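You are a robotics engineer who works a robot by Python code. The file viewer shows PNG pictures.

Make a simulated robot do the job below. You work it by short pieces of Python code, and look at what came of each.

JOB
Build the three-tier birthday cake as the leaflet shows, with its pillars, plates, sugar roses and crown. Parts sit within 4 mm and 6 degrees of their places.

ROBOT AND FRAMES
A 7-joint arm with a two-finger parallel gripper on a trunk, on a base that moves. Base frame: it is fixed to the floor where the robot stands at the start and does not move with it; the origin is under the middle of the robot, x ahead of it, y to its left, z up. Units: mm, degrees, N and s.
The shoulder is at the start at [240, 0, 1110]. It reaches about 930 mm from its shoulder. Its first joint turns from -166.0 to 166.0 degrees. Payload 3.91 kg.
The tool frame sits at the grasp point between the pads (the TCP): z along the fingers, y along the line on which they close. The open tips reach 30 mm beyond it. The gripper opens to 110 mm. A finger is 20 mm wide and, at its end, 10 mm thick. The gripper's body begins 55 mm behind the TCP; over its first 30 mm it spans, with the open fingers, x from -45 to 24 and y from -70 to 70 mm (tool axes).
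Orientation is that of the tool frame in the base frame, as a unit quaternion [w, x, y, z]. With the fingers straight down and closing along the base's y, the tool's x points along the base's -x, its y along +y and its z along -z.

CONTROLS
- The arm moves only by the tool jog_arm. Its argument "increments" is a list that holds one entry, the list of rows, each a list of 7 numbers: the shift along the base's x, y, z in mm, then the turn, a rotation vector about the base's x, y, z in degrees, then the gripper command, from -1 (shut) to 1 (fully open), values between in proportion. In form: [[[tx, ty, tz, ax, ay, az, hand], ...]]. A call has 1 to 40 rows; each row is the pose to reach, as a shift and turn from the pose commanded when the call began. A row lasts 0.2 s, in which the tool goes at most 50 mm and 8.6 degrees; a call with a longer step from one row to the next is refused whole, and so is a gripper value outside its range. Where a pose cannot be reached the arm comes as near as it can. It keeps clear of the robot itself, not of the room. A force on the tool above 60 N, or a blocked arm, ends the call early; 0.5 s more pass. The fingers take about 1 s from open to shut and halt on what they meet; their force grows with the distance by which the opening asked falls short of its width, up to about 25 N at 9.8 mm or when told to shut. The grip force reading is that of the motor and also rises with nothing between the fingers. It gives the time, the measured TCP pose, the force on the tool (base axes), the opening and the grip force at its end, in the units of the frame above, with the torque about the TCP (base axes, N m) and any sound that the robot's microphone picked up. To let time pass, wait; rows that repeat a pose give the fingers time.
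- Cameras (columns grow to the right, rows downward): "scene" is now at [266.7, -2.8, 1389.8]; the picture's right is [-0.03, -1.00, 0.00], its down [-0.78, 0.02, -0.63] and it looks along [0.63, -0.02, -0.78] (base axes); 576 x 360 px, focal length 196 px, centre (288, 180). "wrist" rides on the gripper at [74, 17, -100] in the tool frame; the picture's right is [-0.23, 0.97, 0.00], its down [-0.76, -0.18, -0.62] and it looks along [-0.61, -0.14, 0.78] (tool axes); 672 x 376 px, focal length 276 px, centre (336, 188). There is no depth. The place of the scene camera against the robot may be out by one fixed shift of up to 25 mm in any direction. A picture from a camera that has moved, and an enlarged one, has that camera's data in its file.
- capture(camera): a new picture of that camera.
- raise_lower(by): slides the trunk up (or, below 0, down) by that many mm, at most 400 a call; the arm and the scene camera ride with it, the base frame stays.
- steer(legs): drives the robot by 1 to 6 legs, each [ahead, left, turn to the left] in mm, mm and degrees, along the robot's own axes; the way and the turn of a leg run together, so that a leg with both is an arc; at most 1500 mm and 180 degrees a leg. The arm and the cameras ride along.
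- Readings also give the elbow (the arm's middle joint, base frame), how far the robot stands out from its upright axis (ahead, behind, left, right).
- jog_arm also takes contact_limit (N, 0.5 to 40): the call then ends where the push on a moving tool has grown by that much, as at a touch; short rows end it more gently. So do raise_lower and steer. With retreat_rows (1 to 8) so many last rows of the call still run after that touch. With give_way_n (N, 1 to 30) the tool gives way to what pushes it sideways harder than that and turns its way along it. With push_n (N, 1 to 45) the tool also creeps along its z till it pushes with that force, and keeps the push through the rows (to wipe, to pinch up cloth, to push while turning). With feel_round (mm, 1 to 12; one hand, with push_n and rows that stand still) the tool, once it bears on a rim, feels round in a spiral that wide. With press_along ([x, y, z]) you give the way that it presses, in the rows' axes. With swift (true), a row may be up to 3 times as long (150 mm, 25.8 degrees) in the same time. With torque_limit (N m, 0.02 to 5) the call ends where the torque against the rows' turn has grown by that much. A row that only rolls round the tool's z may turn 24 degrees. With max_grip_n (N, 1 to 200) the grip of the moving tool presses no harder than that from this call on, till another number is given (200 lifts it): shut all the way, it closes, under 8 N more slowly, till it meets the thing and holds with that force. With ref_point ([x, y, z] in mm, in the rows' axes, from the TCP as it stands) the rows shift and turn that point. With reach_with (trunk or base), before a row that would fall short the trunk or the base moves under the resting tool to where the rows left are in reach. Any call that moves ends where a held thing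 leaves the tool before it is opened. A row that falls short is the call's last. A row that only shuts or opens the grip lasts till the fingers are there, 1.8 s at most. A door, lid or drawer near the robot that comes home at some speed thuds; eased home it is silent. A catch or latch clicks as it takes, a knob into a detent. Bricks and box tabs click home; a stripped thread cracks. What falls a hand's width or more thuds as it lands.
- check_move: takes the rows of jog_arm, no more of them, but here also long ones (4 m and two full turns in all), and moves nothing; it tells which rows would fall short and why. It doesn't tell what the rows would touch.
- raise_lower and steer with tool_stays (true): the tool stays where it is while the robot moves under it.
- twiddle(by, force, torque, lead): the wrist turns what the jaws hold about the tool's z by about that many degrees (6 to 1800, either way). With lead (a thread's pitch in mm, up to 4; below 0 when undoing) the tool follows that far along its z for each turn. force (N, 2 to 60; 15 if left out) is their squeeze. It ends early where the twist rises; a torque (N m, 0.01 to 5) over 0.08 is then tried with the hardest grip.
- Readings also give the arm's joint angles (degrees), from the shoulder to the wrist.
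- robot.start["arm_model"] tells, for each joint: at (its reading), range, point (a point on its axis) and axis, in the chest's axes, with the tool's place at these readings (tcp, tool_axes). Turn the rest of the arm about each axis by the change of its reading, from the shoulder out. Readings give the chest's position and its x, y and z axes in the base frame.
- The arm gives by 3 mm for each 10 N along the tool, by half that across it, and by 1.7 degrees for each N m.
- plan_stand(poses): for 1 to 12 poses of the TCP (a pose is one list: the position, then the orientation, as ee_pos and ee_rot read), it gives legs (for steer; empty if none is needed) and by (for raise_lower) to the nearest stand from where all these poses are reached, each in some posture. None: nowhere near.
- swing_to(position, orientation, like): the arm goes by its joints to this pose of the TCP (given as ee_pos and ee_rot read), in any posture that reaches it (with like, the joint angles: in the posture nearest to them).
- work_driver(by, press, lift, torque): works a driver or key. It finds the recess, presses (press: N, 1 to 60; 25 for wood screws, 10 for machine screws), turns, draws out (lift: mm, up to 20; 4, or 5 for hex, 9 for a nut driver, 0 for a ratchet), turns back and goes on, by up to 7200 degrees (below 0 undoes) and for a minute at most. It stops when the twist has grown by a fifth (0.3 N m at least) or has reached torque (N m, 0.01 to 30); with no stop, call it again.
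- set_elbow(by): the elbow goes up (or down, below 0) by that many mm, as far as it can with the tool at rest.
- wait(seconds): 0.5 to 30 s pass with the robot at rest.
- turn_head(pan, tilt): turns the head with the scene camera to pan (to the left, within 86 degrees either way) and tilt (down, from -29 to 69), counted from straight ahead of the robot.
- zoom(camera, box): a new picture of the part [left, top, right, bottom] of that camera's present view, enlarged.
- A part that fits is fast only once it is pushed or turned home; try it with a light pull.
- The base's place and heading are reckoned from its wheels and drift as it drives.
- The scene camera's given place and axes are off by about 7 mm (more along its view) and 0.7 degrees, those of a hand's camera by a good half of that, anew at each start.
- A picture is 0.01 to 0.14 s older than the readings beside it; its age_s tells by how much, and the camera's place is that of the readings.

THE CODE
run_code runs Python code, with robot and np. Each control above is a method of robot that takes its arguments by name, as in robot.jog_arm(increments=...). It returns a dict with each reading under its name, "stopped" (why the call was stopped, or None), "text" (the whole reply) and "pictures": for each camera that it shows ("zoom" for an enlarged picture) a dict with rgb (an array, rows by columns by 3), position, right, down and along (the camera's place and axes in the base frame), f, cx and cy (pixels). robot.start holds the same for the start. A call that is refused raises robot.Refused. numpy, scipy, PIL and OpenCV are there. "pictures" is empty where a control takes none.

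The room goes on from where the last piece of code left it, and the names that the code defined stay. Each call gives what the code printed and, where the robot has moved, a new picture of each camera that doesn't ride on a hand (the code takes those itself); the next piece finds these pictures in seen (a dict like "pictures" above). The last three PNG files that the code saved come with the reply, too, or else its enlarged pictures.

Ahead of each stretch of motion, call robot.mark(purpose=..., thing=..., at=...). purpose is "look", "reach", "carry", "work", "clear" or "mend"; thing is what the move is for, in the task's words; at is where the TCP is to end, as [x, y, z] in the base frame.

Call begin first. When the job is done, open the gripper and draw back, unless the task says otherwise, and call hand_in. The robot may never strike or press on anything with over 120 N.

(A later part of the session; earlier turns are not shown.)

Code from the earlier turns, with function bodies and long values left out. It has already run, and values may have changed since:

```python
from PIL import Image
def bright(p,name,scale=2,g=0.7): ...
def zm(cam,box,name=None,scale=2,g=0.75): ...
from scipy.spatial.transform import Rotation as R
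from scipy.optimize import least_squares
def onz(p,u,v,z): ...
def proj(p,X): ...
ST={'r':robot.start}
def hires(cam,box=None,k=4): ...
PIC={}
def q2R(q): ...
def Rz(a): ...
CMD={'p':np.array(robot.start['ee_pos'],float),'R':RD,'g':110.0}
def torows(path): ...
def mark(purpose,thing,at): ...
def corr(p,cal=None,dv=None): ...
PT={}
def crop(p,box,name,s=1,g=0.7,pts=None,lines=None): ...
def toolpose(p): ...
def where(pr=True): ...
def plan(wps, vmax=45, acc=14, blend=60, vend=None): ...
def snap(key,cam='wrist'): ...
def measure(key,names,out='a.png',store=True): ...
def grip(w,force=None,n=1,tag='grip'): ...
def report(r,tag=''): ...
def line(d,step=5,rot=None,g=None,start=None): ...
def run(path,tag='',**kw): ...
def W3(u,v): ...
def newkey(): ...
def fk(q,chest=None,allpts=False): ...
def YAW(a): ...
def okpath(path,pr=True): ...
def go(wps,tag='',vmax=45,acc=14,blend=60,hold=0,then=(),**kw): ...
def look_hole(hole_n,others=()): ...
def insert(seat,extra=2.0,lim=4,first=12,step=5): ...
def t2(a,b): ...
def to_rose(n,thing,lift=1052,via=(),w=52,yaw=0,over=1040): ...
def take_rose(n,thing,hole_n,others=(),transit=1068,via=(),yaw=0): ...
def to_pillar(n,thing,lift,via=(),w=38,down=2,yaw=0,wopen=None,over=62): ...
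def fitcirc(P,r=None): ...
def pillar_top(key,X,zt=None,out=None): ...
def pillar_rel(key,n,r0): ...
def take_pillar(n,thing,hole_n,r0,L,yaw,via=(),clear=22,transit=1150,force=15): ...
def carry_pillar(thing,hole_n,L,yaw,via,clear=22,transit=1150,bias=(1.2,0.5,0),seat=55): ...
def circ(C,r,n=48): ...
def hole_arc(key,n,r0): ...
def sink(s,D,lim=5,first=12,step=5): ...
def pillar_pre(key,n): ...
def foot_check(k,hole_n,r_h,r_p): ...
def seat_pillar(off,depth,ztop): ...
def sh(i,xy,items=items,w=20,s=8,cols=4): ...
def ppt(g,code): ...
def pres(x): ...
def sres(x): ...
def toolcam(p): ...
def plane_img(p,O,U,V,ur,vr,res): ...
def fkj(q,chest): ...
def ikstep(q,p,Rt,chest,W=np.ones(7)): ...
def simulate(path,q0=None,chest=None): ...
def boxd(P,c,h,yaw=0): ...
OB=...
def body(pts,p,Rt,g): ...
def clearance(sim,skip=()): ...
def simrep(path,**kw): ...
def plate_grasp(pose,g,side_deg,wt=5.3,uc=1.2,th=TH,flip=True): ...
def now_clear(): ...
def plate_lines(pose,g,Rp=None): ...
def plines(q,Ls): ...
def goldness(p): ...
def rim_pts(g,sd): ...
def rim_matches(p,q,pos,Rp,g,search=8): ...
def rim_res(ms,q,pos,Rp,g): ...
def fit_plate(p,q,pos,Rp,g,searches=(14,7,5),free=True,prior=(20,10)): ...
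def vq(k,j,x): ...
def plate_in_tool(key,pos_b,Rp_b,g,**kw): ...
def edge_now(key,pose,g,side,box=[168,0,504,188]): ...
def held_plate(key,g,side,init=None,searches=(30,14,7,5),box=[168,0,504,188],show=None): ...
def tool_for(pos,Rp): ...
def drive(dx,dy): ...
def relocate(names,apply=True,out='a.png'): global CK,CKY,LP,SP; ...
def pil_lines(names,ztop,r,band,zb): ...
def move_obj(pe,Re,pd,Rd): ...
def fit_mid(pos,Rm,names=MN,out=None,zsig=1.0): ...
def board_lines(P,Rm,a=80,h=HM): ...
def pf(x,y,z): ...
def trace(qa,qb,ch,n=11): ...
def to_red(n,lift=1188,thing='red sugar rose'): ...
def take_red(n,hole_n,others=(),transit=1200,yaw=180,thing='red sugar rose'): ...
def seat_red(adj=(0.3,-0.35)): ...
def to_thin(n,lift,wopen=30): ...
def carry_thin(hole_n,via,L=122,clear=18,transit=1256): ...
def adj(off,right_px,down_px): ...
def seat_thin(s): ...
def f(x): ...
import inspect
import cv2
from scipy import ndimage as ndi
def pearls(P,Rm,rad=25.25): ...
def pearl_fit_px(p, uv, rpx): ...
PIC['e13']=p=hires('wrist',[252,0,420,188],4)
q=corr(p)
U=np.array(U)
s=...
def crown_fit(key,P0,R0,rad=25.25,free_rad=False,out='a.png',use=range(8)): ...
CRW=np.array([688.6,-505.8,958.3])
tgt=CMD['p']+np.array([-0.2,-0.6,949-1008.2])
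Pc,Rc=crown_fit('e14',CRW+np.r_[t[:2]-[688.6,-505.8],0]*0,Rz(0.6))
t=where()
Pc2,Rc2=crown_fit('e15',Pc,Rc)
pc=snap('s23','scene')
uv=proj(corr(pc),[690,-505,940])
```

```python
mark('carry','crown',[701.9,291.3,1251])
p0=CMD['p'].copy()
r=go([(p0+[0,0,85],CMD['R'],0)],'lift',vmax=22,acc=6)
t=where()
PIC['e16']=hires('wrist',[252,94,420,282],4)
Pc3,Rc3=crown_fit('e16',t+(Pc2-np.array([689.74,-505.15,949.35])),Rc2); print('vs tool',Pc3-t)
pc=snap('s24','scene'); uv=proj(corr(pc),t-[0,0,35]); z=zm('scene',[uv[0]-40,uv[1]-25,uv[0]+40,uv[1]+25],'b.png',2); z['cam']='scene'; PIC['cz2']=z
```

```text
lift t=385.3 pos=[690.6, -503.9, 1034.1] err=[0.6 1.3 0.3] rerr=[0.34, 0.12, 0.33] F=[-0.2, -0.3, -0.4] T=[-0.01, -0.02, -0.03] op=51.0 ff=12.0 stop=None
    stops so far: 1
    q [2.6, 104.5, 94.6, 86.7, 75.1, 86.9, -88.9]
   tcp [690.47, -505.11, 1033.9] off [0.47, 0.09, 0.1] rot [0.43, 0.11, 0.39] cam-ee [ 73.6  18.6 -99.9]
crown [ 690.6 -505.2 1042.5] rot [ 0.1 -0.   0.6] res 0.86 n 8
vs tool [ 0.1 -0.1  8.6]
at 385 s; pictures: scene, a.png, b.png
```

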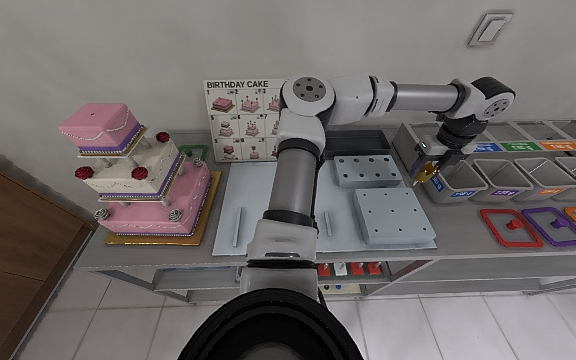

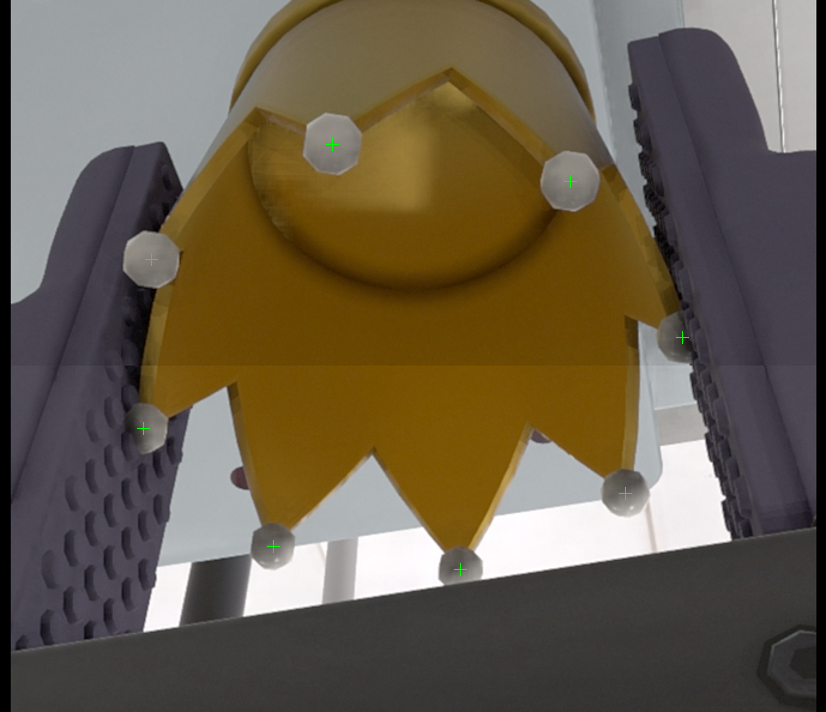

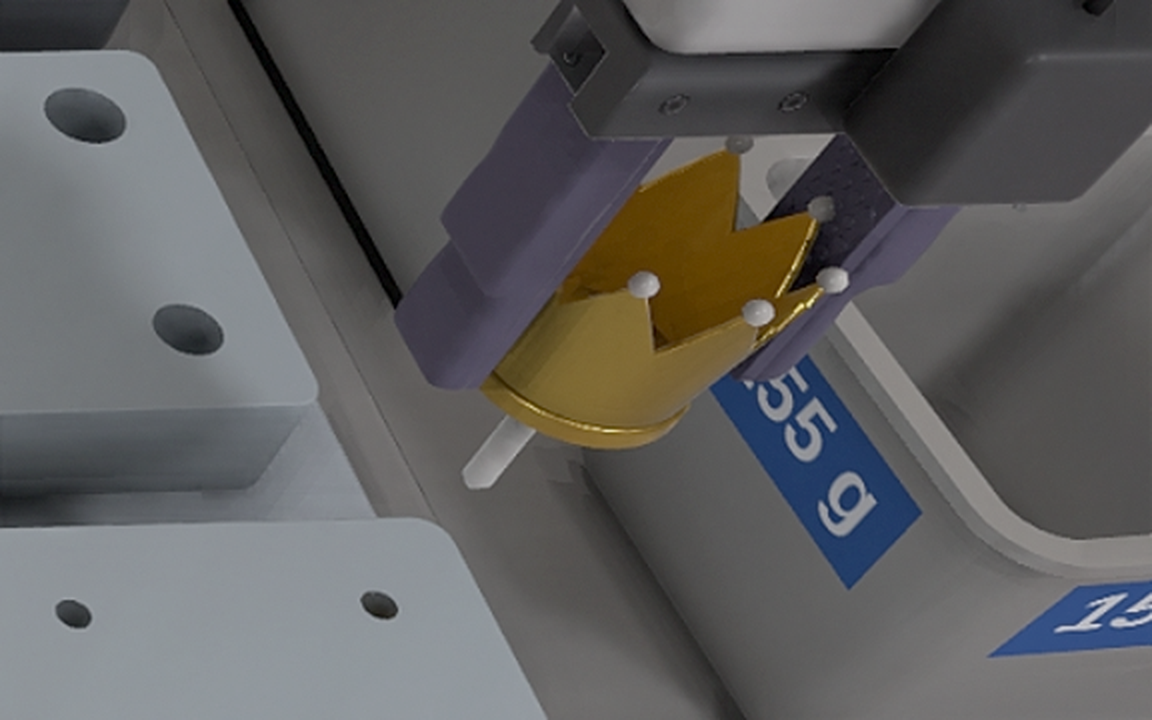

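```python
z=PIC['cz2']; qz=corr(z)
Pp=pearls(Pc3,Rc3)
obs={3:(643,284),4:(758,313),5:(833,280),6:(821,208),7:(739,144)}
off=np.mean([np.array(v)/2-proj(qz,Pp[i]) for i,v in obs.items()],0); print('off px',off,[np.round(np.array(v)/2-proj(qz,Pp[i]),1) for i,v in obs.items()])
for d in (46,70,75,78,80,82,85,90): print(d,(proj(qz,Pc3+Rc3.apply([0,0,-d]))+off)*2)
th=np.linspace(0,2*np.pi,50)
Ls=[np.array([proj(qz,Pc3+Rc3.apply([rr*np.cos(a),rr*np.sin(a),-d]))+off for a in th]) for rr,d in((22,46),(1.5,80),(2.6,76))]
crop(z,(200,120,400,280),'a.png',5,lines=Ls)
```

```text
off px [-1.7 -0.9] [array([-1.9, -1.4]), array([-1.3, -0.6]), array([-1.2, -0.9]), array([-2.5, -1.3]), array([-1.5, -0.2])]
46 [566.9 365.5]
70 [507.6 438.1]
75 [495.7 452.6]
78 [488.6 461.3]
80 [483.9 467. ]
82 [479.3 472.7]
85 [472.3 481.2]
90 [460.9 495.2]
at 385 s; pictures: a.png
```

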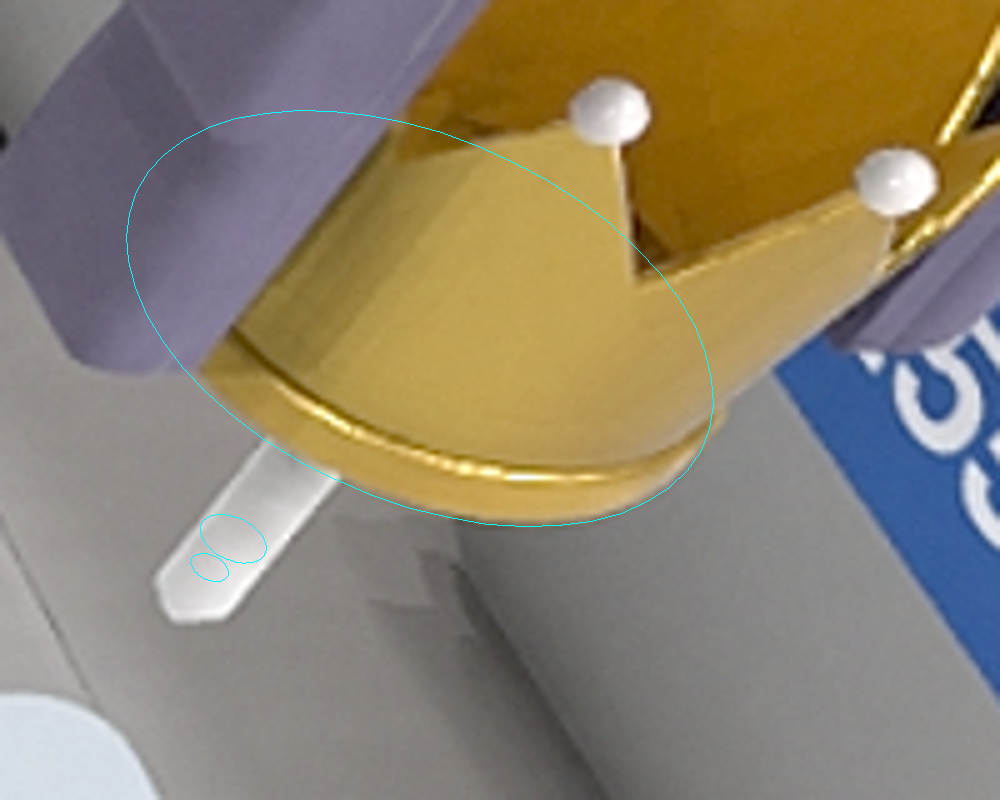

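```python
t,Rt=toolpose(PIC['e16'])
CIN=(Rt.inv().apply(Pc3-t),Rt.inv()*Rc3); TIPT=Rt.inv().apply(Pc3+Rc3.apply([0,0,-86])-t); print(CIN[0],TIPT)
YC=180.7-0.6-2.2
print('tip offset at cake', (R.from_rotvec(np.radians([0.33,0.21,0.38]))*YAW(YC)).apply(TIPT))
for zz in (1300,1304,1308,1312,1316):
    print(zz, okpath([(np.array([702,291.5,zz]),YAW(YC),0)]), okpath([(np.array([701,150,zz]),YAW(YC),0)]))
wps=[(np.array([692,-440,1130]),YAW(180.4),0),(np.array([700,90,1305]),YAW(YC),0),(np.array([702,291.5,1304]),YAW(YC),0)]
path=plan(wps,42,10,80)
for c in path: print(np.round(c[0],0).tolist(),end=' ')
sim=simrep(path); print(okpath(path))
print(robot.start['arm_model'])
```

```text
[ 0.1 -0.  -8.6] [ 0.3  0.5 77.4]
tip offset at cake [ -0.   -0.1 -77.4]
CHECK: would fall short: row 1 (row 1: the arm would meet the robot's body; short by 54.0 mm and 0.0 degrees; another posture of the arm reaches the last pose; with reach_with the robot looks for a place from which the rows are in reach)
CHECK: would fall short: row 1 (row 1: the arm would meet the robot's body; short by 19.0 mm and 0.0 degrees; another posture of the arm reaches the last pose; with reach_with the robot looks for a place from which the rows are in reach)
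1300 False False
CHECK: would fall short: row 1 (row 1: the arm would meet the robot's body; short by 65.0 mm and 0.0 degrees; another posture of the arm reaches the last pose; with reach_with the robot looks for a place from which the rows are in reach)
CHECK: would fall short: row 1 (row 1: the arm would meet the robot's body; short by 27.0 mm and 0.0 degrees; another posture of the arm reaches the last pose; with reach_with the robot looks for a place from which the rows are in reach)
1304 False False
CHECK: would fall short: row 1 (row 1: the arm would meet the robot's body; short by 74.0 mm and 0.0 degrees; another posture of the arm reaches the last pose; with reach_with the robot looks for a place from which the rows are in reach)
CHECK: would fall short: row 1 (row 1: the arm would meet the robot's body; short by 33.0 mm and 0.0 degrees; another posture of the arm reaches the last pose; with reach_with the robot looks for a place from which the rows are in reach)
1308 False False
CHECK: would fall short: row 1 (row 1: the arm would meet the robot's body; short by 84.0 mm and 0.0 degrees; another posture of the arm reaches the last pose; with reach_with the robot looks for a place from which the rows are in reach)
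CHECK: would fall short: row 1 (row 1: the arm would meet the robot's body; short by 40.0 mm and 0.0 degrees; another posture of the arm reaches the last pose; with reach_with the robot looks for a place from which the rows are in reach)
1312 False False
CHECK: would fall short: row 1 (row 1: the arm would meet the robot's body; short by 93.0 mm and 0.0 degrees; another posture of the arm reaches the last pose; with reach_with the robot looks for a place from which the rows are in reach)
CHECK: would fall short: row 1 (row 1: the arm would meet the robot's body; short by 46.0 mm and 0.0 degrees; another posture of the arm reaches the last pose; with reach_with the robot looks for a place from which the rows are in reach)
1316 False False
[690.0, -501.0, 1040.0] [690.0, -491.0, 1055.0] [691.0, -476.0, 1077.0] [692.0, -454.0, 1105.0] [692.0, -425.0, 1129.0] [693.0, -389.0, 1147.0] [693.0, -350.0, 1160.0] [694.0, -312.0, 1172.0] [695.0, -273.0, 1185.0] [695.0, -234.0, 1198.0] [696.0, -195.0, 1211.0] [696.0, -157.0, 1224.0] [697.0, -118.0, 1236.0] [697.0, -79.0, 1249.0] [698.0, -40.0, 1262.0] [699.0, -1.0, 1275.0] [699.0, 37.0, 1287.0] [700.0, 77.0, 1296.0] [700.0, 117.0, 1302.0] [701.0, 157.0, 1305.0] [701.0, 196.0, 1304.0] [701.0, 228.0, 1304.0] [702.0, 254.0, 1304.0] [702.0, 273.0, 1304.0] [702.0, 286.0, 1304.0] [702.0, 292.0, 1304.0] rows 26 max err 0.0 q end [-77.8 119.4  77.1  58.5  69.6 115.   13.4] 
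  min [-80.3 105.2  58.   58.5  60.3  87.1 -88.4] max [  1.3 119.4  93.7 107.2  74.7 115.   13.4] elbow [ 393.7  196.1 1345.7]
   [((118.2, 11), ('elbow', 'top')), ((133.2, 11), ('upper', 'top')), ((135.2, 11), ('fore', 'top')), ((143.2, 0), ('body', 'bin')), ((145.0, 25), ('body', 'top')), ((150.9, 11), ('elbow', 'splate'))]
CHECK: would fall short: row 19, 20, 21, 22, 23, 24, 25, 26 (row 19: the arm would meet the robot's body; short by 19.0 mm and 0.0 degrees; another posture of the arm reaches the last pose; with reach_with the robot looks for a place from which the rows are in reach)
False
{'at': [-28.32, 111.74, 44.9, 120.73, 45.05, 112.08, 69.26], 'range': [[-164.0, 164.0], [-66.0, 124.0], [-147.0, 147.0], [2.0, 147.0], [-164.0, 164.0], [-115.0, 115.0], [-172.0, 172.0]], 'point': [[100.0, 0.0, 100.0], [100.0, 0.0, 0.0], [188.3, 47.6, 40.0], [398.0, 132.3, 156.6], [386.9, 32.4, 223.0], [306.4, -179.7, 315.1], [306.4, -179.7, 245.1]], 'axis': [[0.0, 0.0, -1.0], [0.4743, -0.8803, 0.0], [0.8177, 0.4406, 0.3704], [0.5661, -0.4995, -0.6557], [-0.3286, -0.8663, 0.3762], [0.935, -0.3546, 0.0001], [0.0, -0.0004, -1.0]], 'slides': [False, False, False, False, False, False, False], 'tcp': [306.4, -179.7, 110.1], 'tool_axes': [[-1.0, 0.0005, 0.0], [0.0005, 1.0, -0.0004], [0.0, -0.0004, -1.0]]}
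at 385 s; pictures: scene
```

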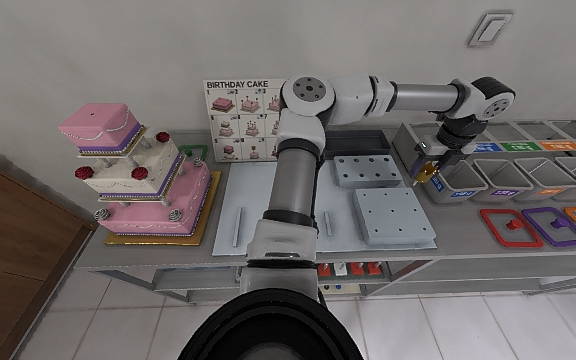

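```python
print(ST['r']['text'])
def chk(x,y,z,yaw=YC):
    path=[(np.array([x,min(y,-200),1200.]),YAW(yaw),0),(np.array([x,y,1240.]),YAW(yaw),0),(np.array([x,y,float(z)]),YAW(yaw),0)]
    return robot.check_move(increments=[torows(path)])['text']
for x in (650,700,760,820):
    row=[]
    for y in (-200,-100,0,100,200,290):
        lo,hi=1260,1340; why=''
        for it in range(5):
            m=(lo+hi)/2; tx=chk(x,y,m)
            if tx=='every row is in reach': lo=m
            else: hi=m; why='B' if 'body' in tx else 'J'
        row.append((y,lo,why))
    print(x,row)
q=lambda Rm:[float(v) for v in np.roll(Rm.as_quat(),1)]
print(robot.plan_stand(poses=[[702,291.5,1304]+q(YAW(YC)),[702,291.5,1250]+q(YAW(YC))])['text'])
```

```text
clock: 385.3
ee_pos: [690.6, -503.9, 1034.1]
ee_rot: [-0.003, 1.0, 0.009, -0.001]
wrist_force: [-0.2, -0.3, -0.4]
wrist_torque: [-0.01, -0.02, -0.03]
opening: 51.0
finger_force: 12.0
joint angles: [2.6, 104.5, 94.6, 86.7, 75.1, 86.9, -88.9]
elbow: [642.4, -149.0, 1255.5]
trunk travel left (down, up): [-679.0, 3.0]
robot x, y, heading: [55.4, -100.9, 0.5]
stands out: [733.0, 340.0, 340.0, 465.0]
chest position: [194.6, -99.4, 1164.7]
chest axes: [[1.0, 0.0067, 0.0], [-0.0067, 1.0, 0.0], [0.0, 0.0, 1.0]]
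head pan, tilt: [-1.7, 51.1]
stops so far: 1
650 [(-200, 1337.5, ''), (-100, 1337.5, ''), (0, 1310.0, 'B'), (100, 1287.5, 'B'), (200, 1277.5, 'B'), (290, 1272.5, 'B')]
700 [(-200, 1337.5, ''), (-100, 1337.5, ''), (0, 1335.0, 'B'), (100, 1300.0, 'B'), (200, 1287.5, 'B'), (290, 1285.0, 'B')]
760 [(-200, 1337.5, ''), (-100, 1337.5, ''), (0, 1337.5, ''), (100, 1337.5, ''), (200, 1335.0, 'J'), (290, 1332.5, 'J')]
820 [(-200, 1335.0, 'J'), (-100, 1337.5, ''), (0, 1335.0, 'J'), (100, 1332.5, 'J'), (200, 1332.5, 'J'), (290, 1275.0, 'J')]
legs: [[75.0, 75.0, 0.0]]
by: 0.0
at 385 s; pictures: scene
```

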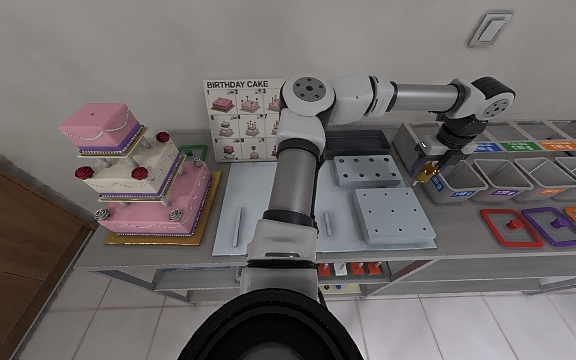

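```python
sh=np.array([-65,110,0.])
for x in (745,767,790):
    row=[]
    for y in (150,181,215):
        lo,hi=1260,1340; why=''
        for it in range(5):
            m=(lo+hi)/2; tx=chk(x,y,m)
            if tx=='every row is in reach': lo=m
            else: hi=m; why='B' if 'body' in tx else 'J'
        row.append((y,lo,why))
    print(x,row)
wps=[(np.array([705,-440,1130]),YAW(180.4),0),(np.array([702,110,1308])-sh,YAW(YC),0),(np.array([702,291.5,1304])-sh,YAW(YC),0)]
path=plan(wps,42,10,80)
full=path+[(np.array([702,291.5,z])-sh,YAW(YC),0) for z in (1290,1270,1250,1280,1310)]
OB0=dict(OB)
for k in OB: OB[k]=(tuple(np.array(OB0[k][0])-sh),)+tuple(OB0[k][1:])
sim=simrep(full); print(okpath(full))
for s in sim[-12:]: print(np.round(s[0],1),round(s[1],2))
OB.update(OB0)
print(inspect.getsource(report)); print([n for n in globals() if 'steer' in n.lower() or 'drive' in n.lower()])
```

```text
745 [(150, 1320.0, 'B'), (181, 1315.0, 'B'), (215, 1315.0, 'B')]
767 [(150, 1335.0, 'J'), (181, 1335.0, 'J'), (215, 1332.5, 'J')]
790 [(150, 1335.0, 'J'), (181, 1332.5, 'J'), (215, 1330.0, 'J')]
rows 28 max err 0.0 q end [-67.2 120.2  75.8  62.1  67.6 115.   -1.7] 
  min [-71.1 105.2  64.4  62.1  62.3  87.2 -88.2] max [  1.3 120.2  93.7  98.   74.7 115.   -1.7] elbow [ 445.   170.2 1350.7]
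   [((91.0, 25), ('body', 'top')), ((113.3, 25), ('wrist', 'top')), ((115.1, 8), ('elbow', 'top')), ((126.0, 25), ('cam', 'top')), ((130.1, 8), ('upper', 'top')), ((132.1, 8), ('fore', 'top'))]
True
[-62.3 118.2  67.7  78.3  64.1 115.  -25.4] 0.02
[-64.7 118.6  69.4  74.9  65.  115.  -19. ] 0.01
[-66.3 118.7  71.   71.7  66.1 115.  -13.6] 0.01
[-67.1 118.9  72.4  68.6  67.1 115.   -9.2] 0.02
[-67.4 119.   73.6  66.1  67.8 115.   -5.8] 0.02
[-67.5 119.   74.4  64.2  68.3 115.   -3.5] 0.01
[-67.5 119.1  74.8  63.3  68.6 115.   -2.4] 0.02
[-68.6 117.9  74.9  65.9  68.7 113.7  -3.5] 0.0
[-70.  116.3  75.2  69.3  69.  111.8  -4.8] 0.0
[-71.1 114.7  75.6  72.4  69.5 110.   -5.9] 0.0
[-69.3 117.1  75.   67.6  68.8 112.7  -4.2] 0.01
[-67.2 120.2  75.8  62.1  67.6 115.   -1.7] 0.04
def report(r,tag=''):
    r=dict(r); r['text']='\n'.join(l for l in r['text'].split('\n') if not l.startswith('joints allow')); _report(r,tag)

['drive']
at 385 s; pictures: scene
```

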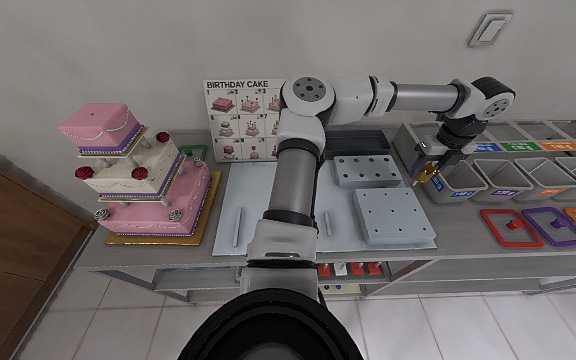

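```python
PIC['s25']=hires('scene',[40,90,256,270],6) 
print(PIC['s25']['rgb'].shape)
k=newkey(); snap(k,'scene'); KS0=k
res=measure(k,['T'],'a.png',store=True); q=corr(PIC[k]); print(res, proj(q,PT['T']), onz(q,*res['T'],1213.3))
bright(PIC['s25'],'b.png',0.8)
```

```text
(1080, 1728, 3)
{'T': array([ 92.6, 114.2])} [ 91.6 114.2] [ 700.9  288.3 1213.3]
at 385 s; pictures: a.png, b.png
```

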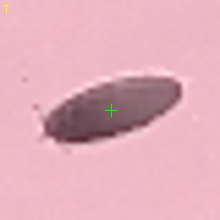

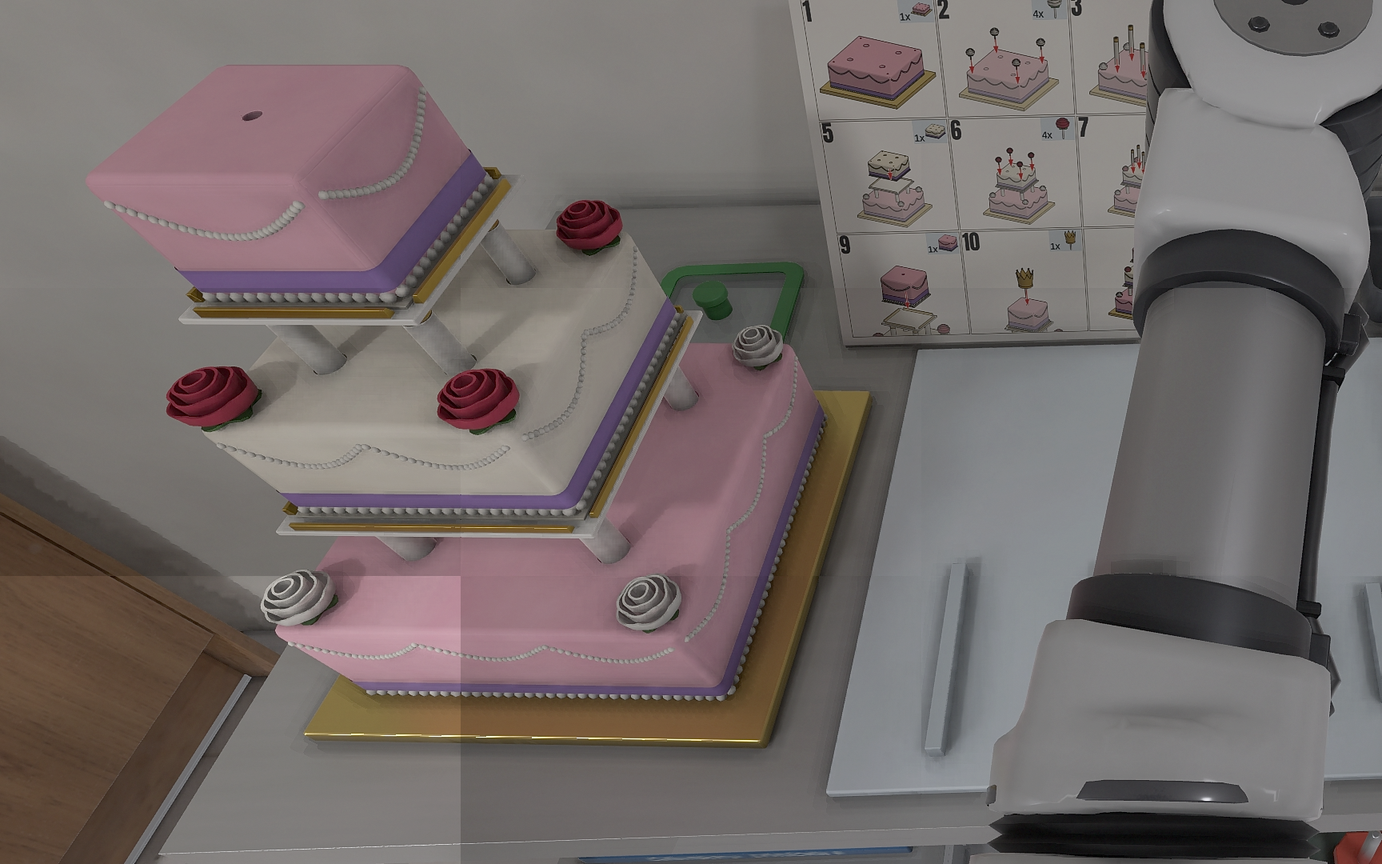

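```python
mark('carry','crown',[701.5,291,1251])
r=drive(-68,110)
t=where()
k=newkey(); snap(k,'scene'); KS1=k
res=measure(k,['T'],'a.png',store=True); q=corr(PIC[k]); print(res, proj(q,PT['T']), onz(q,*res['T'],1213.3))
print(CMD['p'],r['ee_pos'],np.degrees((q2R(r['ee_rot'])*CMD['R'].inv()).as_rotvec()))
```

```text
steer t=387.2 pos=[620.0, -392.2, 1034.8] err=[-0.2  2.1  1. ] rerr=[0.34, 0.12, 0.33] F=[-0.1, -0.3, -0.5] T=[0.0, -0.02, 0.01] op=51.0 ff=12.5 stop=None
    stops so far: 1
[-17.9, 9.7, 0.2] [124.8, 11.5, 1165.4] [[1.0, 0.0082, 0.0002], [-0.0082, 1.0, -0.0002], [-0.0002, 0.0002, 1.0]]
   tcp [620.42, -393.52, 1034.02] off [0.22, 0.78, 0.22] rot [0.42, 0.13, 0.46] cam-ee [ 74.1  18.7 -99.3]
{'T': array([158.5,  96.5])} [159.3  95.9] [ 698.7  291.4 1213.3]
[ 620.2 -394.3 1033.8] [620.0, -392.2, 1034.8] [0.3 0.1 0.3]
at 387 s; pictures: scene, a.png
```

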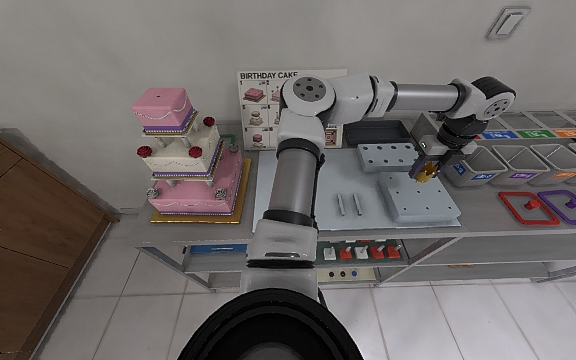

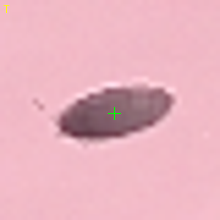

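```python
TT=np.array([699.6,292.6,1213.3])
mark('carry','crown',[TT[0]+0.5,TT[1]+0.8,1251])
wps=[(np.array([660,-300,1140]),YAW(180.2),0),(np.array([700,130,1318]),YAW(YC),0),(np.array([TT[0]+0.3,TT[1]+0.8,1318]),YAW(YC),0),(np.array([TT[0]+0.3,TT[1]+0.8,1299]),YAW(YC),0)]
path=plan(wps,42,9,60)
for c in path: print(np.round(c[0],0).tolist(),end=' ')
sim=simrep(path); ok=okpath(path); print(ok)
low=[c[0] for c in path if c[0][1]>225 and c[0][2]<1298]
print('low rows',low)
if ok and not low and clearance(sim)[0][0][0]>50:
    r=go(wps,'carry',vmax=42,acc=9,blend=60,then=[(np.r_[TT[:2],1248],None)])
    t=where()
    PIC['e17']=hires('wrist',[168,0,504,282],4); bright(PIC['e17'],'a.png',1)
    pc=snap('s26','scene'); uv=proj(corr(pc),TT+[0,0,15]); z=zm('scene',[uv[0]-32,uv[1]-20,uv[0]+32,uv[1]+20],'b.png',2); z['cam']='scene'; PIC['cz3']=z
```

```text
[622.0, -390.0, 1039.0] [627.0, -379.0, 1051.0] [633.0, -363.0, 1069.0] [643.0, -341.0, 1094.0] [653.0, -313.0, 1122.0] [660.0, -280.0, 1145.0] [665.0, -244.0, 1163.0] [669.0, -205.0, 1179.0] [672.0, -167.0, 1195.0] [676.0, -128.0, 1211.0] [680.0, -89.0, 1227.0] [683.0, -51.0, 1243.0] [687.0, -12.0, 1259.0] [690.0, 26.0, 1275.0] [694.0, 65.0, 1291.0] [697.0, 104.0, 1305.0] [699.0, 144.0, 1314.0] [700.0, 185.0, 1318.0] [700.0, 222.0, 1318.0] [700.0, 252.0, 1318.0] [700.0, 277.0, 1318.0] [700.0, 292.0, 1315.0] [700.0, 293.0, 1305.0] [700.0, 293.0, 1299.0] rows 24 max err 0.0 q end [-67.7 119.7  76.9  63.5  67.2 113.4  -2. ] 
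  min [-67.7 105.   64.6  60.7  62.6  87.  -88.1] max [  1.3 121.4  93.8  95.6  74.8 115.   -1. ] elbow [ 373.5  284.1 1348.4]
   [((118.8, 8), ('elbow', 'top')), ((133.8, 8), ('upper', 'top')), ((135.8, 8), ('fore', 'top')), ((140.0, 23), ('body', 'top')), ((154.3, 8), ('elbow', 'splate')), ((157.6, 8), ('elbow', 'midtier'))]
True
low rows []
carry t=392.3 pos=[699.0, 297.7, 1298.6] err=[-0.9  4.3 -0.4] rerr=[0.57, 0.1, 0.5] F=[-0.1, 0.6, -0.6] T=[0.01, -0.01, 0.02] op=51.0 ff=11.9 stop=None
    stops so far: 1
    q [-67.2, 118.8, 75.7, 63.9, 69.0, 114.1, -2.8]
   tcp [699.96, 296.6, 1297.5] off [0.06, 3.2, -1.5] rot [0.47, -0.0, 0.6] cam-ee [ 74.7  18.4 -99. ]
at 392 s; pictures: scene, a.png, b.png
```

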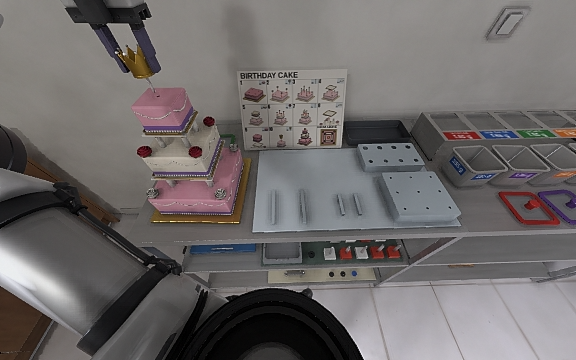

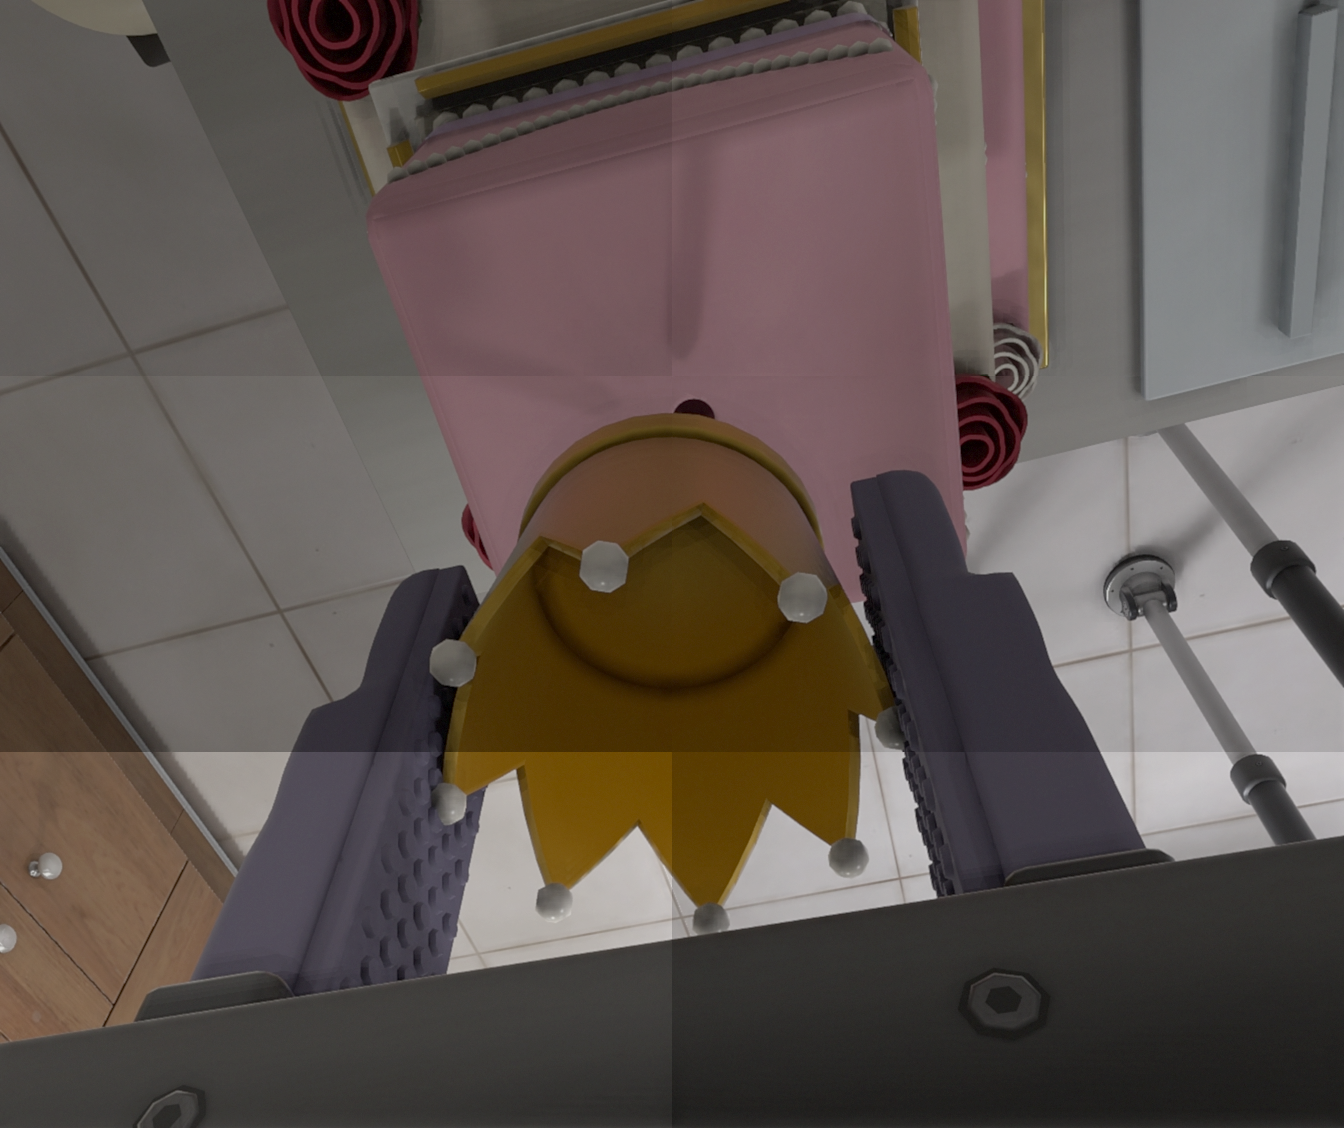

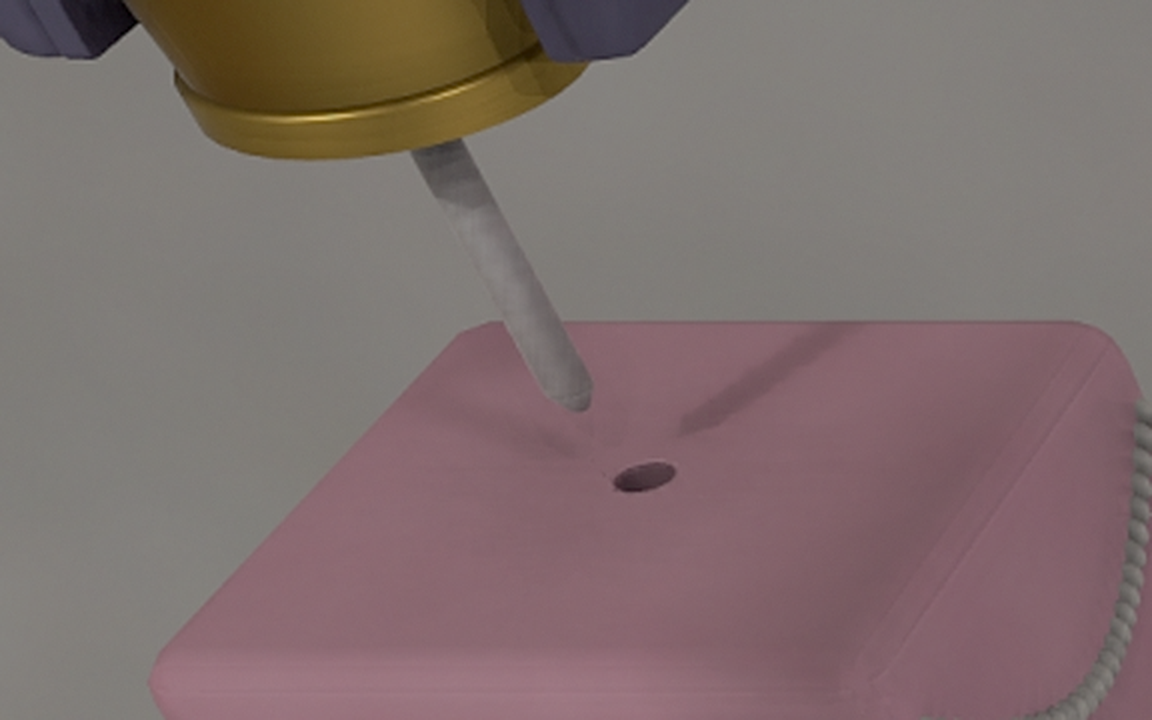

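```python
def arc_fit(p,zc,P0,rad=None,span=(-65,65),name='a.png'):
    q=corr(p); t,Rt=toolpose(p); img=ndi.gaussian_filter(p['rgb'].astype(float).mean(2),0.8)
    P=np.array([P0[0],P0[1],zc]); r0=3.6 if rad is None else rad
    for it,w in enumerate((2.6,1.0,0.6)):
        A=np.radians(np.linspace(*span,30)); pts=[]
        for a in A:
            rs=np.arange(max(r0-w,0.5),r0+w,0.04); UV=np.array([proj(q,P+[r*np.cos(a),r*np.sin(a),0]) for r in rs])
            v=ndi.map_coordinates(img,[UV[:,1]-.5,UV[:,0]-.5],order=1); g=np.gradient(v); j=g.argmax()
            pts.append(P[:2]+rs[j]*np.array([np.cos(a),np.sin(a)]))
        pts=np.array(pts)
        if rad is None:
            s=least_squares(lambda x:np.hypot(*(pts-x[:2]).T)-x[2],[*P[:2],r0],loss='cauchy',f_scale=0.1); r0=s.x[2]
        else: s=least_squares(lambda x:np.hypot(*(pts-x[:2]).T)-rad,P[:2],loss='cauchy',f_scale=0.1)
        P[:2]=s.x[:2]
    th=np.linspace(0,2*np.pi,60); u=proj(q,P)
    crop(p,(u[0]-50,u[1]-45,u[0]+50,u[1]+45),name,7,lines=[np.array([proj(q,P+[r0*np.cos(a),r0*np.sin(a),0]) for a in th])])
    print('hole',np.round(P,2),'r',round(r0,2),'med',round(np.median(np.abs(s.fun)),3)); return P,r0
P12,r12=arc_fit(PIC['e12'],1213.3,[701.1,290.5],None,(-180,170),'b.png')
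p=PIC['e17']; q=corr(p); t,Rt=toolpose(p)
g=onz(q,694,419,1213.3); print(g)
PH,_=arc_fit(p,1213.3,g,r12,(-75,50))
Pc4,Rc4=crown_fit('e17',t+Rt.apply(CIN[0]),Rt*CIN[1],out=None); tip=Pc4+Rc4.apply([0,0,-86]); print('in tool',Rt.inv().apply(Pc4-t),'tip',tip,'tip (old)',t+Rt.apply(TIPT))
print('shift',PH-tip)
z=PIC['cz3']; qz=corr(z); Hs=onz(qz,644.5/2,476.5/2,1213.3); print('scene hole',Hs)
for h in (5,6,7,8,9,10): print(h, Hs-onz(qz,578/2,405/2,1213.3+h))
```

```text
hole [ 701.2  290.5 1213.3] r 3.72 med 0.008
[ 701.2  292.9 1213.3]
hole [ 701.   293.  1213.3] r 3.72 med 0.038
crown [ 700.1  296.6 1306. ] rot [ 0.  -0.3 -2. ] res 1.41 n 8
in tool [ 0.2 -0.  -8.5] tip [ 700.6  296.6 1220. ] tip (old) [ 700.2  296.7 1220.1]
shift [ 0.4 -3.6 -6.7]
scene hole [ 699.1  291.6 1213.3]
5 [-8.8 -9.4 -5. ]
6 [-6.9 -8.1 -6. ]
7 [-4.9 -6.7 -7. ]
8 [-2.9 -5.4 -8. ]
9 [-0.9 -4.  -9. ]
10 [  1.1  -2.7 -10. ]
at 392 s; pictures: b.png, a.png
```

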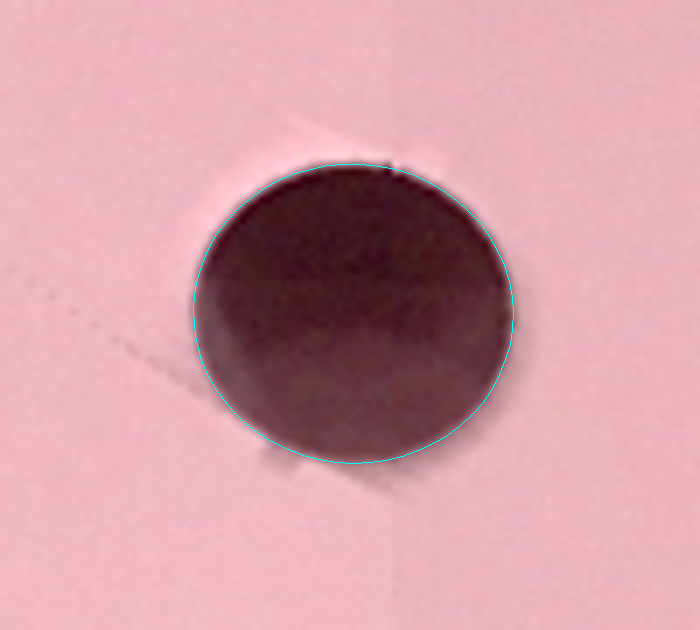

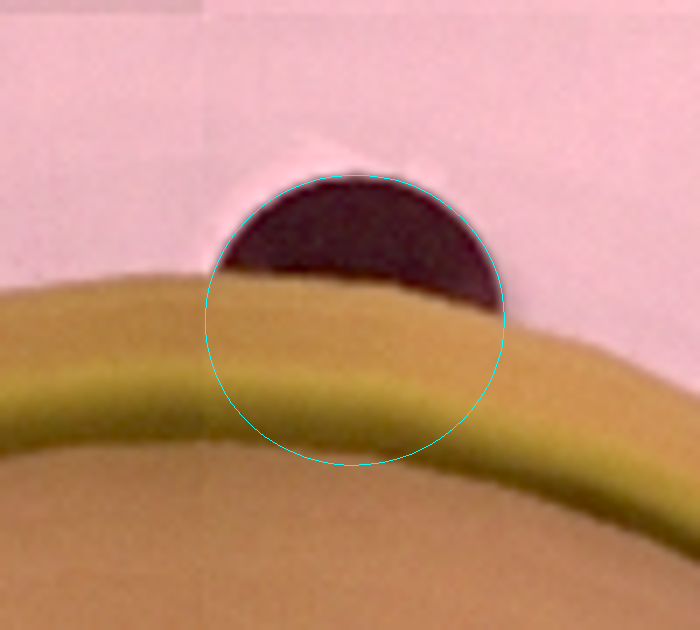

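```python
def check_tip(ke,ks):
    t=where()
    PIC[ke]=hires('wrist',[252,0,420,282],4); p=PIC[ke]; q=corr(p); t,Rt=toolpose(p)
    Pc4,Rc4=crown_fit(ke,t+Rt.apply(CIN[0]),Rt*CIN[1],out=None,use=(0,1,3,5,7)); print('in tool',Rt.inv().apply(Pc4-t),'tip',Pc4+Rc4.apply([0,0,-86]),'tip (old)',t+Rt.apply(TIPT))
    pc=snap(ks,'scene'); uv=proj(corr(pc),TT+[0,0,12]); z=zm('scene',[uv[0]-24,uv[1]-15,uv[0]+24,uv[1]+15],'b.png',2); z['cam']='scene'; PIC[ks+'z']=z
    return t,Rt
r=run(line([-0.2,-3.5,-4.0],2.0),'over the hole')
t,Rt=check_tip('e18','s27')
try:
    PH2,_=arc_fit(PIC['e18'],1213.3,PH,r12,(-55,30)); print('shift',PH2-(t+Rt.apply(TIPT)))
except Exception as e: print(e)
```

```text
over the hole t=393.3 pos=[699.9, 290.8, 1293.7] err=[ 0.2  0.9 -1.3] rerr=[0.57, 0.1, 0.5] F=[-0.1, 1.2, -0.6] T=[-0.02, -0.02, 0.0] op=51.0 ff=11.9 stop=None
    stops so far: 1
   tcp [699.01, 291.39, 1294.91] off [-0.69, 1.49, -0.09] rot [0.43, 0.09, 0.55] cam-ee [  72.8   16.8 -101.3]
crown [ 699.3  291.3 1303.7] rot [-0.1 -0.2 -2. ] res 0.4 n 5
in tool [ 0.3  0.  -8.8] tip [ 699.7  291.1 1217.7] tip (old) [ 699.1  291.4 1217.5]
hole [ 699.9  292.7 1213.3] r 3.72 med 0.112
shift [ 0.7  1.2 -4.2]
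at 393 s; pictures: scene, b.png, a.png
```

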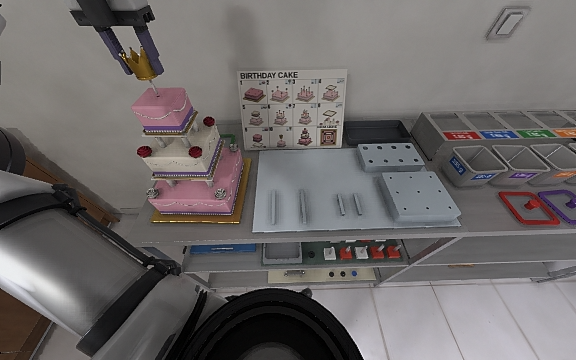

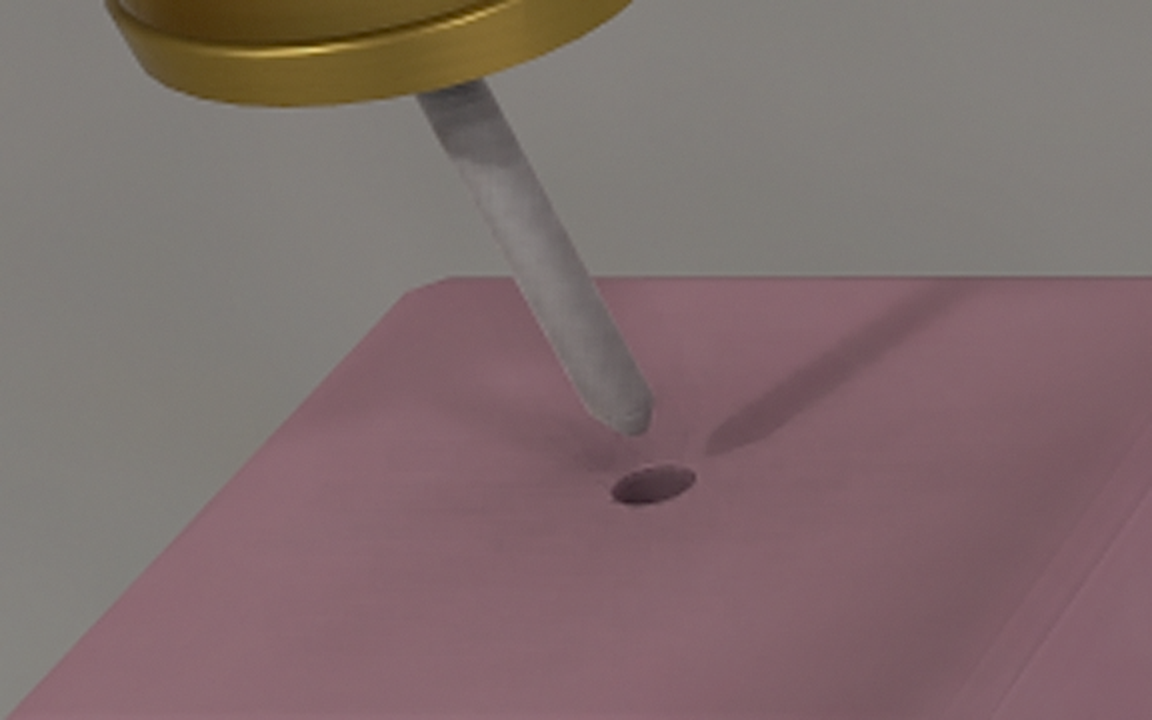

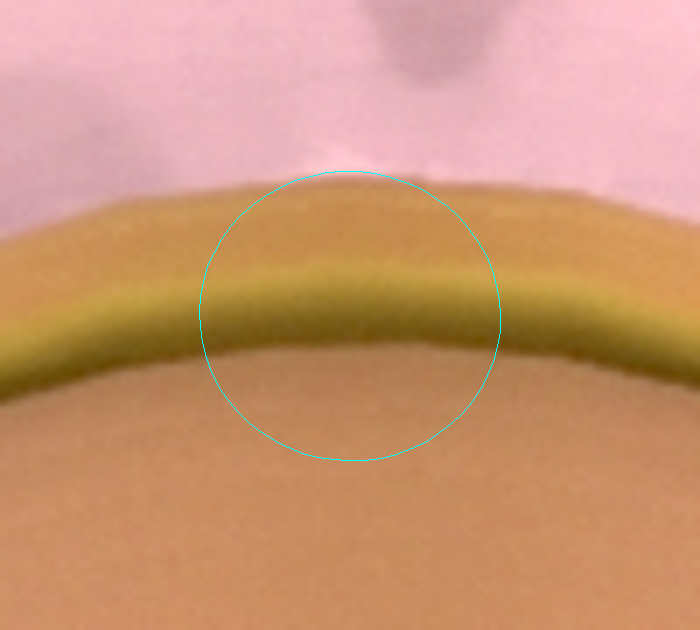

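```python
def plane_img(p,c,zc,half=(60,60),res=0.2):
    q=corr(p); xs=np.arange(-half[0],half[0],res); ys=np.arange(-half[1],half[1],res)
    X,Y=np.meshgrid(c[0]+xs,c[1]+ys,indexing='ij'); UV=proj(q,np.c_[X.ravel(),Y.ravel(),np.full(X.size,zc)])
    im=np.stack([ndi.map_coordinates(p['rgb'][...,k].astype(float),[UV[:,1]-.5,UV[:,0]-.5],order=1) for k in range(3)],-1).reshape(*X.shape,3); return im
PIC['e18f']=hires('wrist',[168,0,504,188],4)
def edges(p,c,zc=1210.0):
    # left and right silhouette edges, far bead row
    im=plane_img(p,c,zc); red=(im[...,0]-im[...,1])/(im.sum(2)+1)
    out={}
    i0,i1=int((60+5)/0.2),int((60+35)/0.2)
    for nm,(j0,j1),sg in (('R',(int(8/0.2),int(22/0.2)),1),('L',(int(98/0.2),int(112/0.2)),-1)):
        g=sg*np.gradient(ndi.gaussian_filter(red[i0:i1,j0:j1],1.5),axis=1); j=g.argmax(1); out[nm]=np.median(j+j0)*0.2-60+c[1]
    return out,im
o17,i17=edges(PIC['e17'],PH); o18,i18=edges(PIC['e18f'],PH); o12,i12=edges(PIC['e12'],P12)
print(o12,o17,o18)
# far side: beads of the garland, on the plane through them
def shift_of(pa,pb,c,zc,xr,yr):
    a=plane_img(pa,c,zc).mean(2); b=plane_img(pb,c,zc).mean(2)
    i0,i1=[int((60+v)/0.2) for v in xr]; j0,j1=[int((60+v)/0.2) for v in yr]
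    T=a[i0:i1,j0:j1].astype('float32'); S=b[i0-20:i1+20,j0-20:j1+20].astype('float32')
    m=cv2.matchTemplate(S,T,cv2.TM_CCOEFF_NORMED); i,j=np.unravel_index(m.argmax(),m.shape); return (i-20)*0.2,(j-20)*0.2,round(float(m.max()),3)
for zc,xr in ((1190,(42,50)),(1148,(46,55.5))): print(zc,shift_of(PIC['e17'],PIC['e18f'],PH,zc,xr,(-40,40)))
Image.fromarray(np.hstack([i17[::-1,::-1],i18[::-1,::-1]]).clip(0,255).astype('uint8')).save('a.png')
t,Rt=toolpose(PIC['e18f']); print('tip',t+Rt.apply(TIPT),'PH',PH)
z=PIC['s27z']; qz=corr(z); Hs=onz(qz,653.5/2,484.5/2,1213.3); print('scene hole',Hs)
for h in (3,4,5,6,7): print(h, Hs-onz(qz,633/2,425/2,1213.3+h))
print('shadows',Hs-onz(qz,664/2,483/2,1213.3))
```

```text
{'R': np.float64(244.51544573429078), 'L': np.float64(335.1154457342908)} {'R': np.float64(247.40077257548793), 'L': np.float64(337.2007725754879)} {'R': np.float64(246.20077257548792), 'L': np.float64(336.60077257548795)}
1190 (np.float64(-1.4000000000000001), np.float64(-1.0), 0.778)
1148 (np.float64(-1.4000000000000001), np.float64(-0.8), 0.86)
tip [ 699.1  291.4 1217.5] PH [ 701.1  293.  1213.3]
scene hole [ 699.1  291.4 1213.3]
3 [-5.6 -2.6 -3. ]
4 [-3.7 -1.3 -4. ]
5 [-1.7 -0.  -5. ]
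6 [ 0.2  1.3 -6. ]
7 [ 2.2  2.6 -7. ]
shadows [-0.3  0.9  0. ]
at 393 s; pictures: a.png
```

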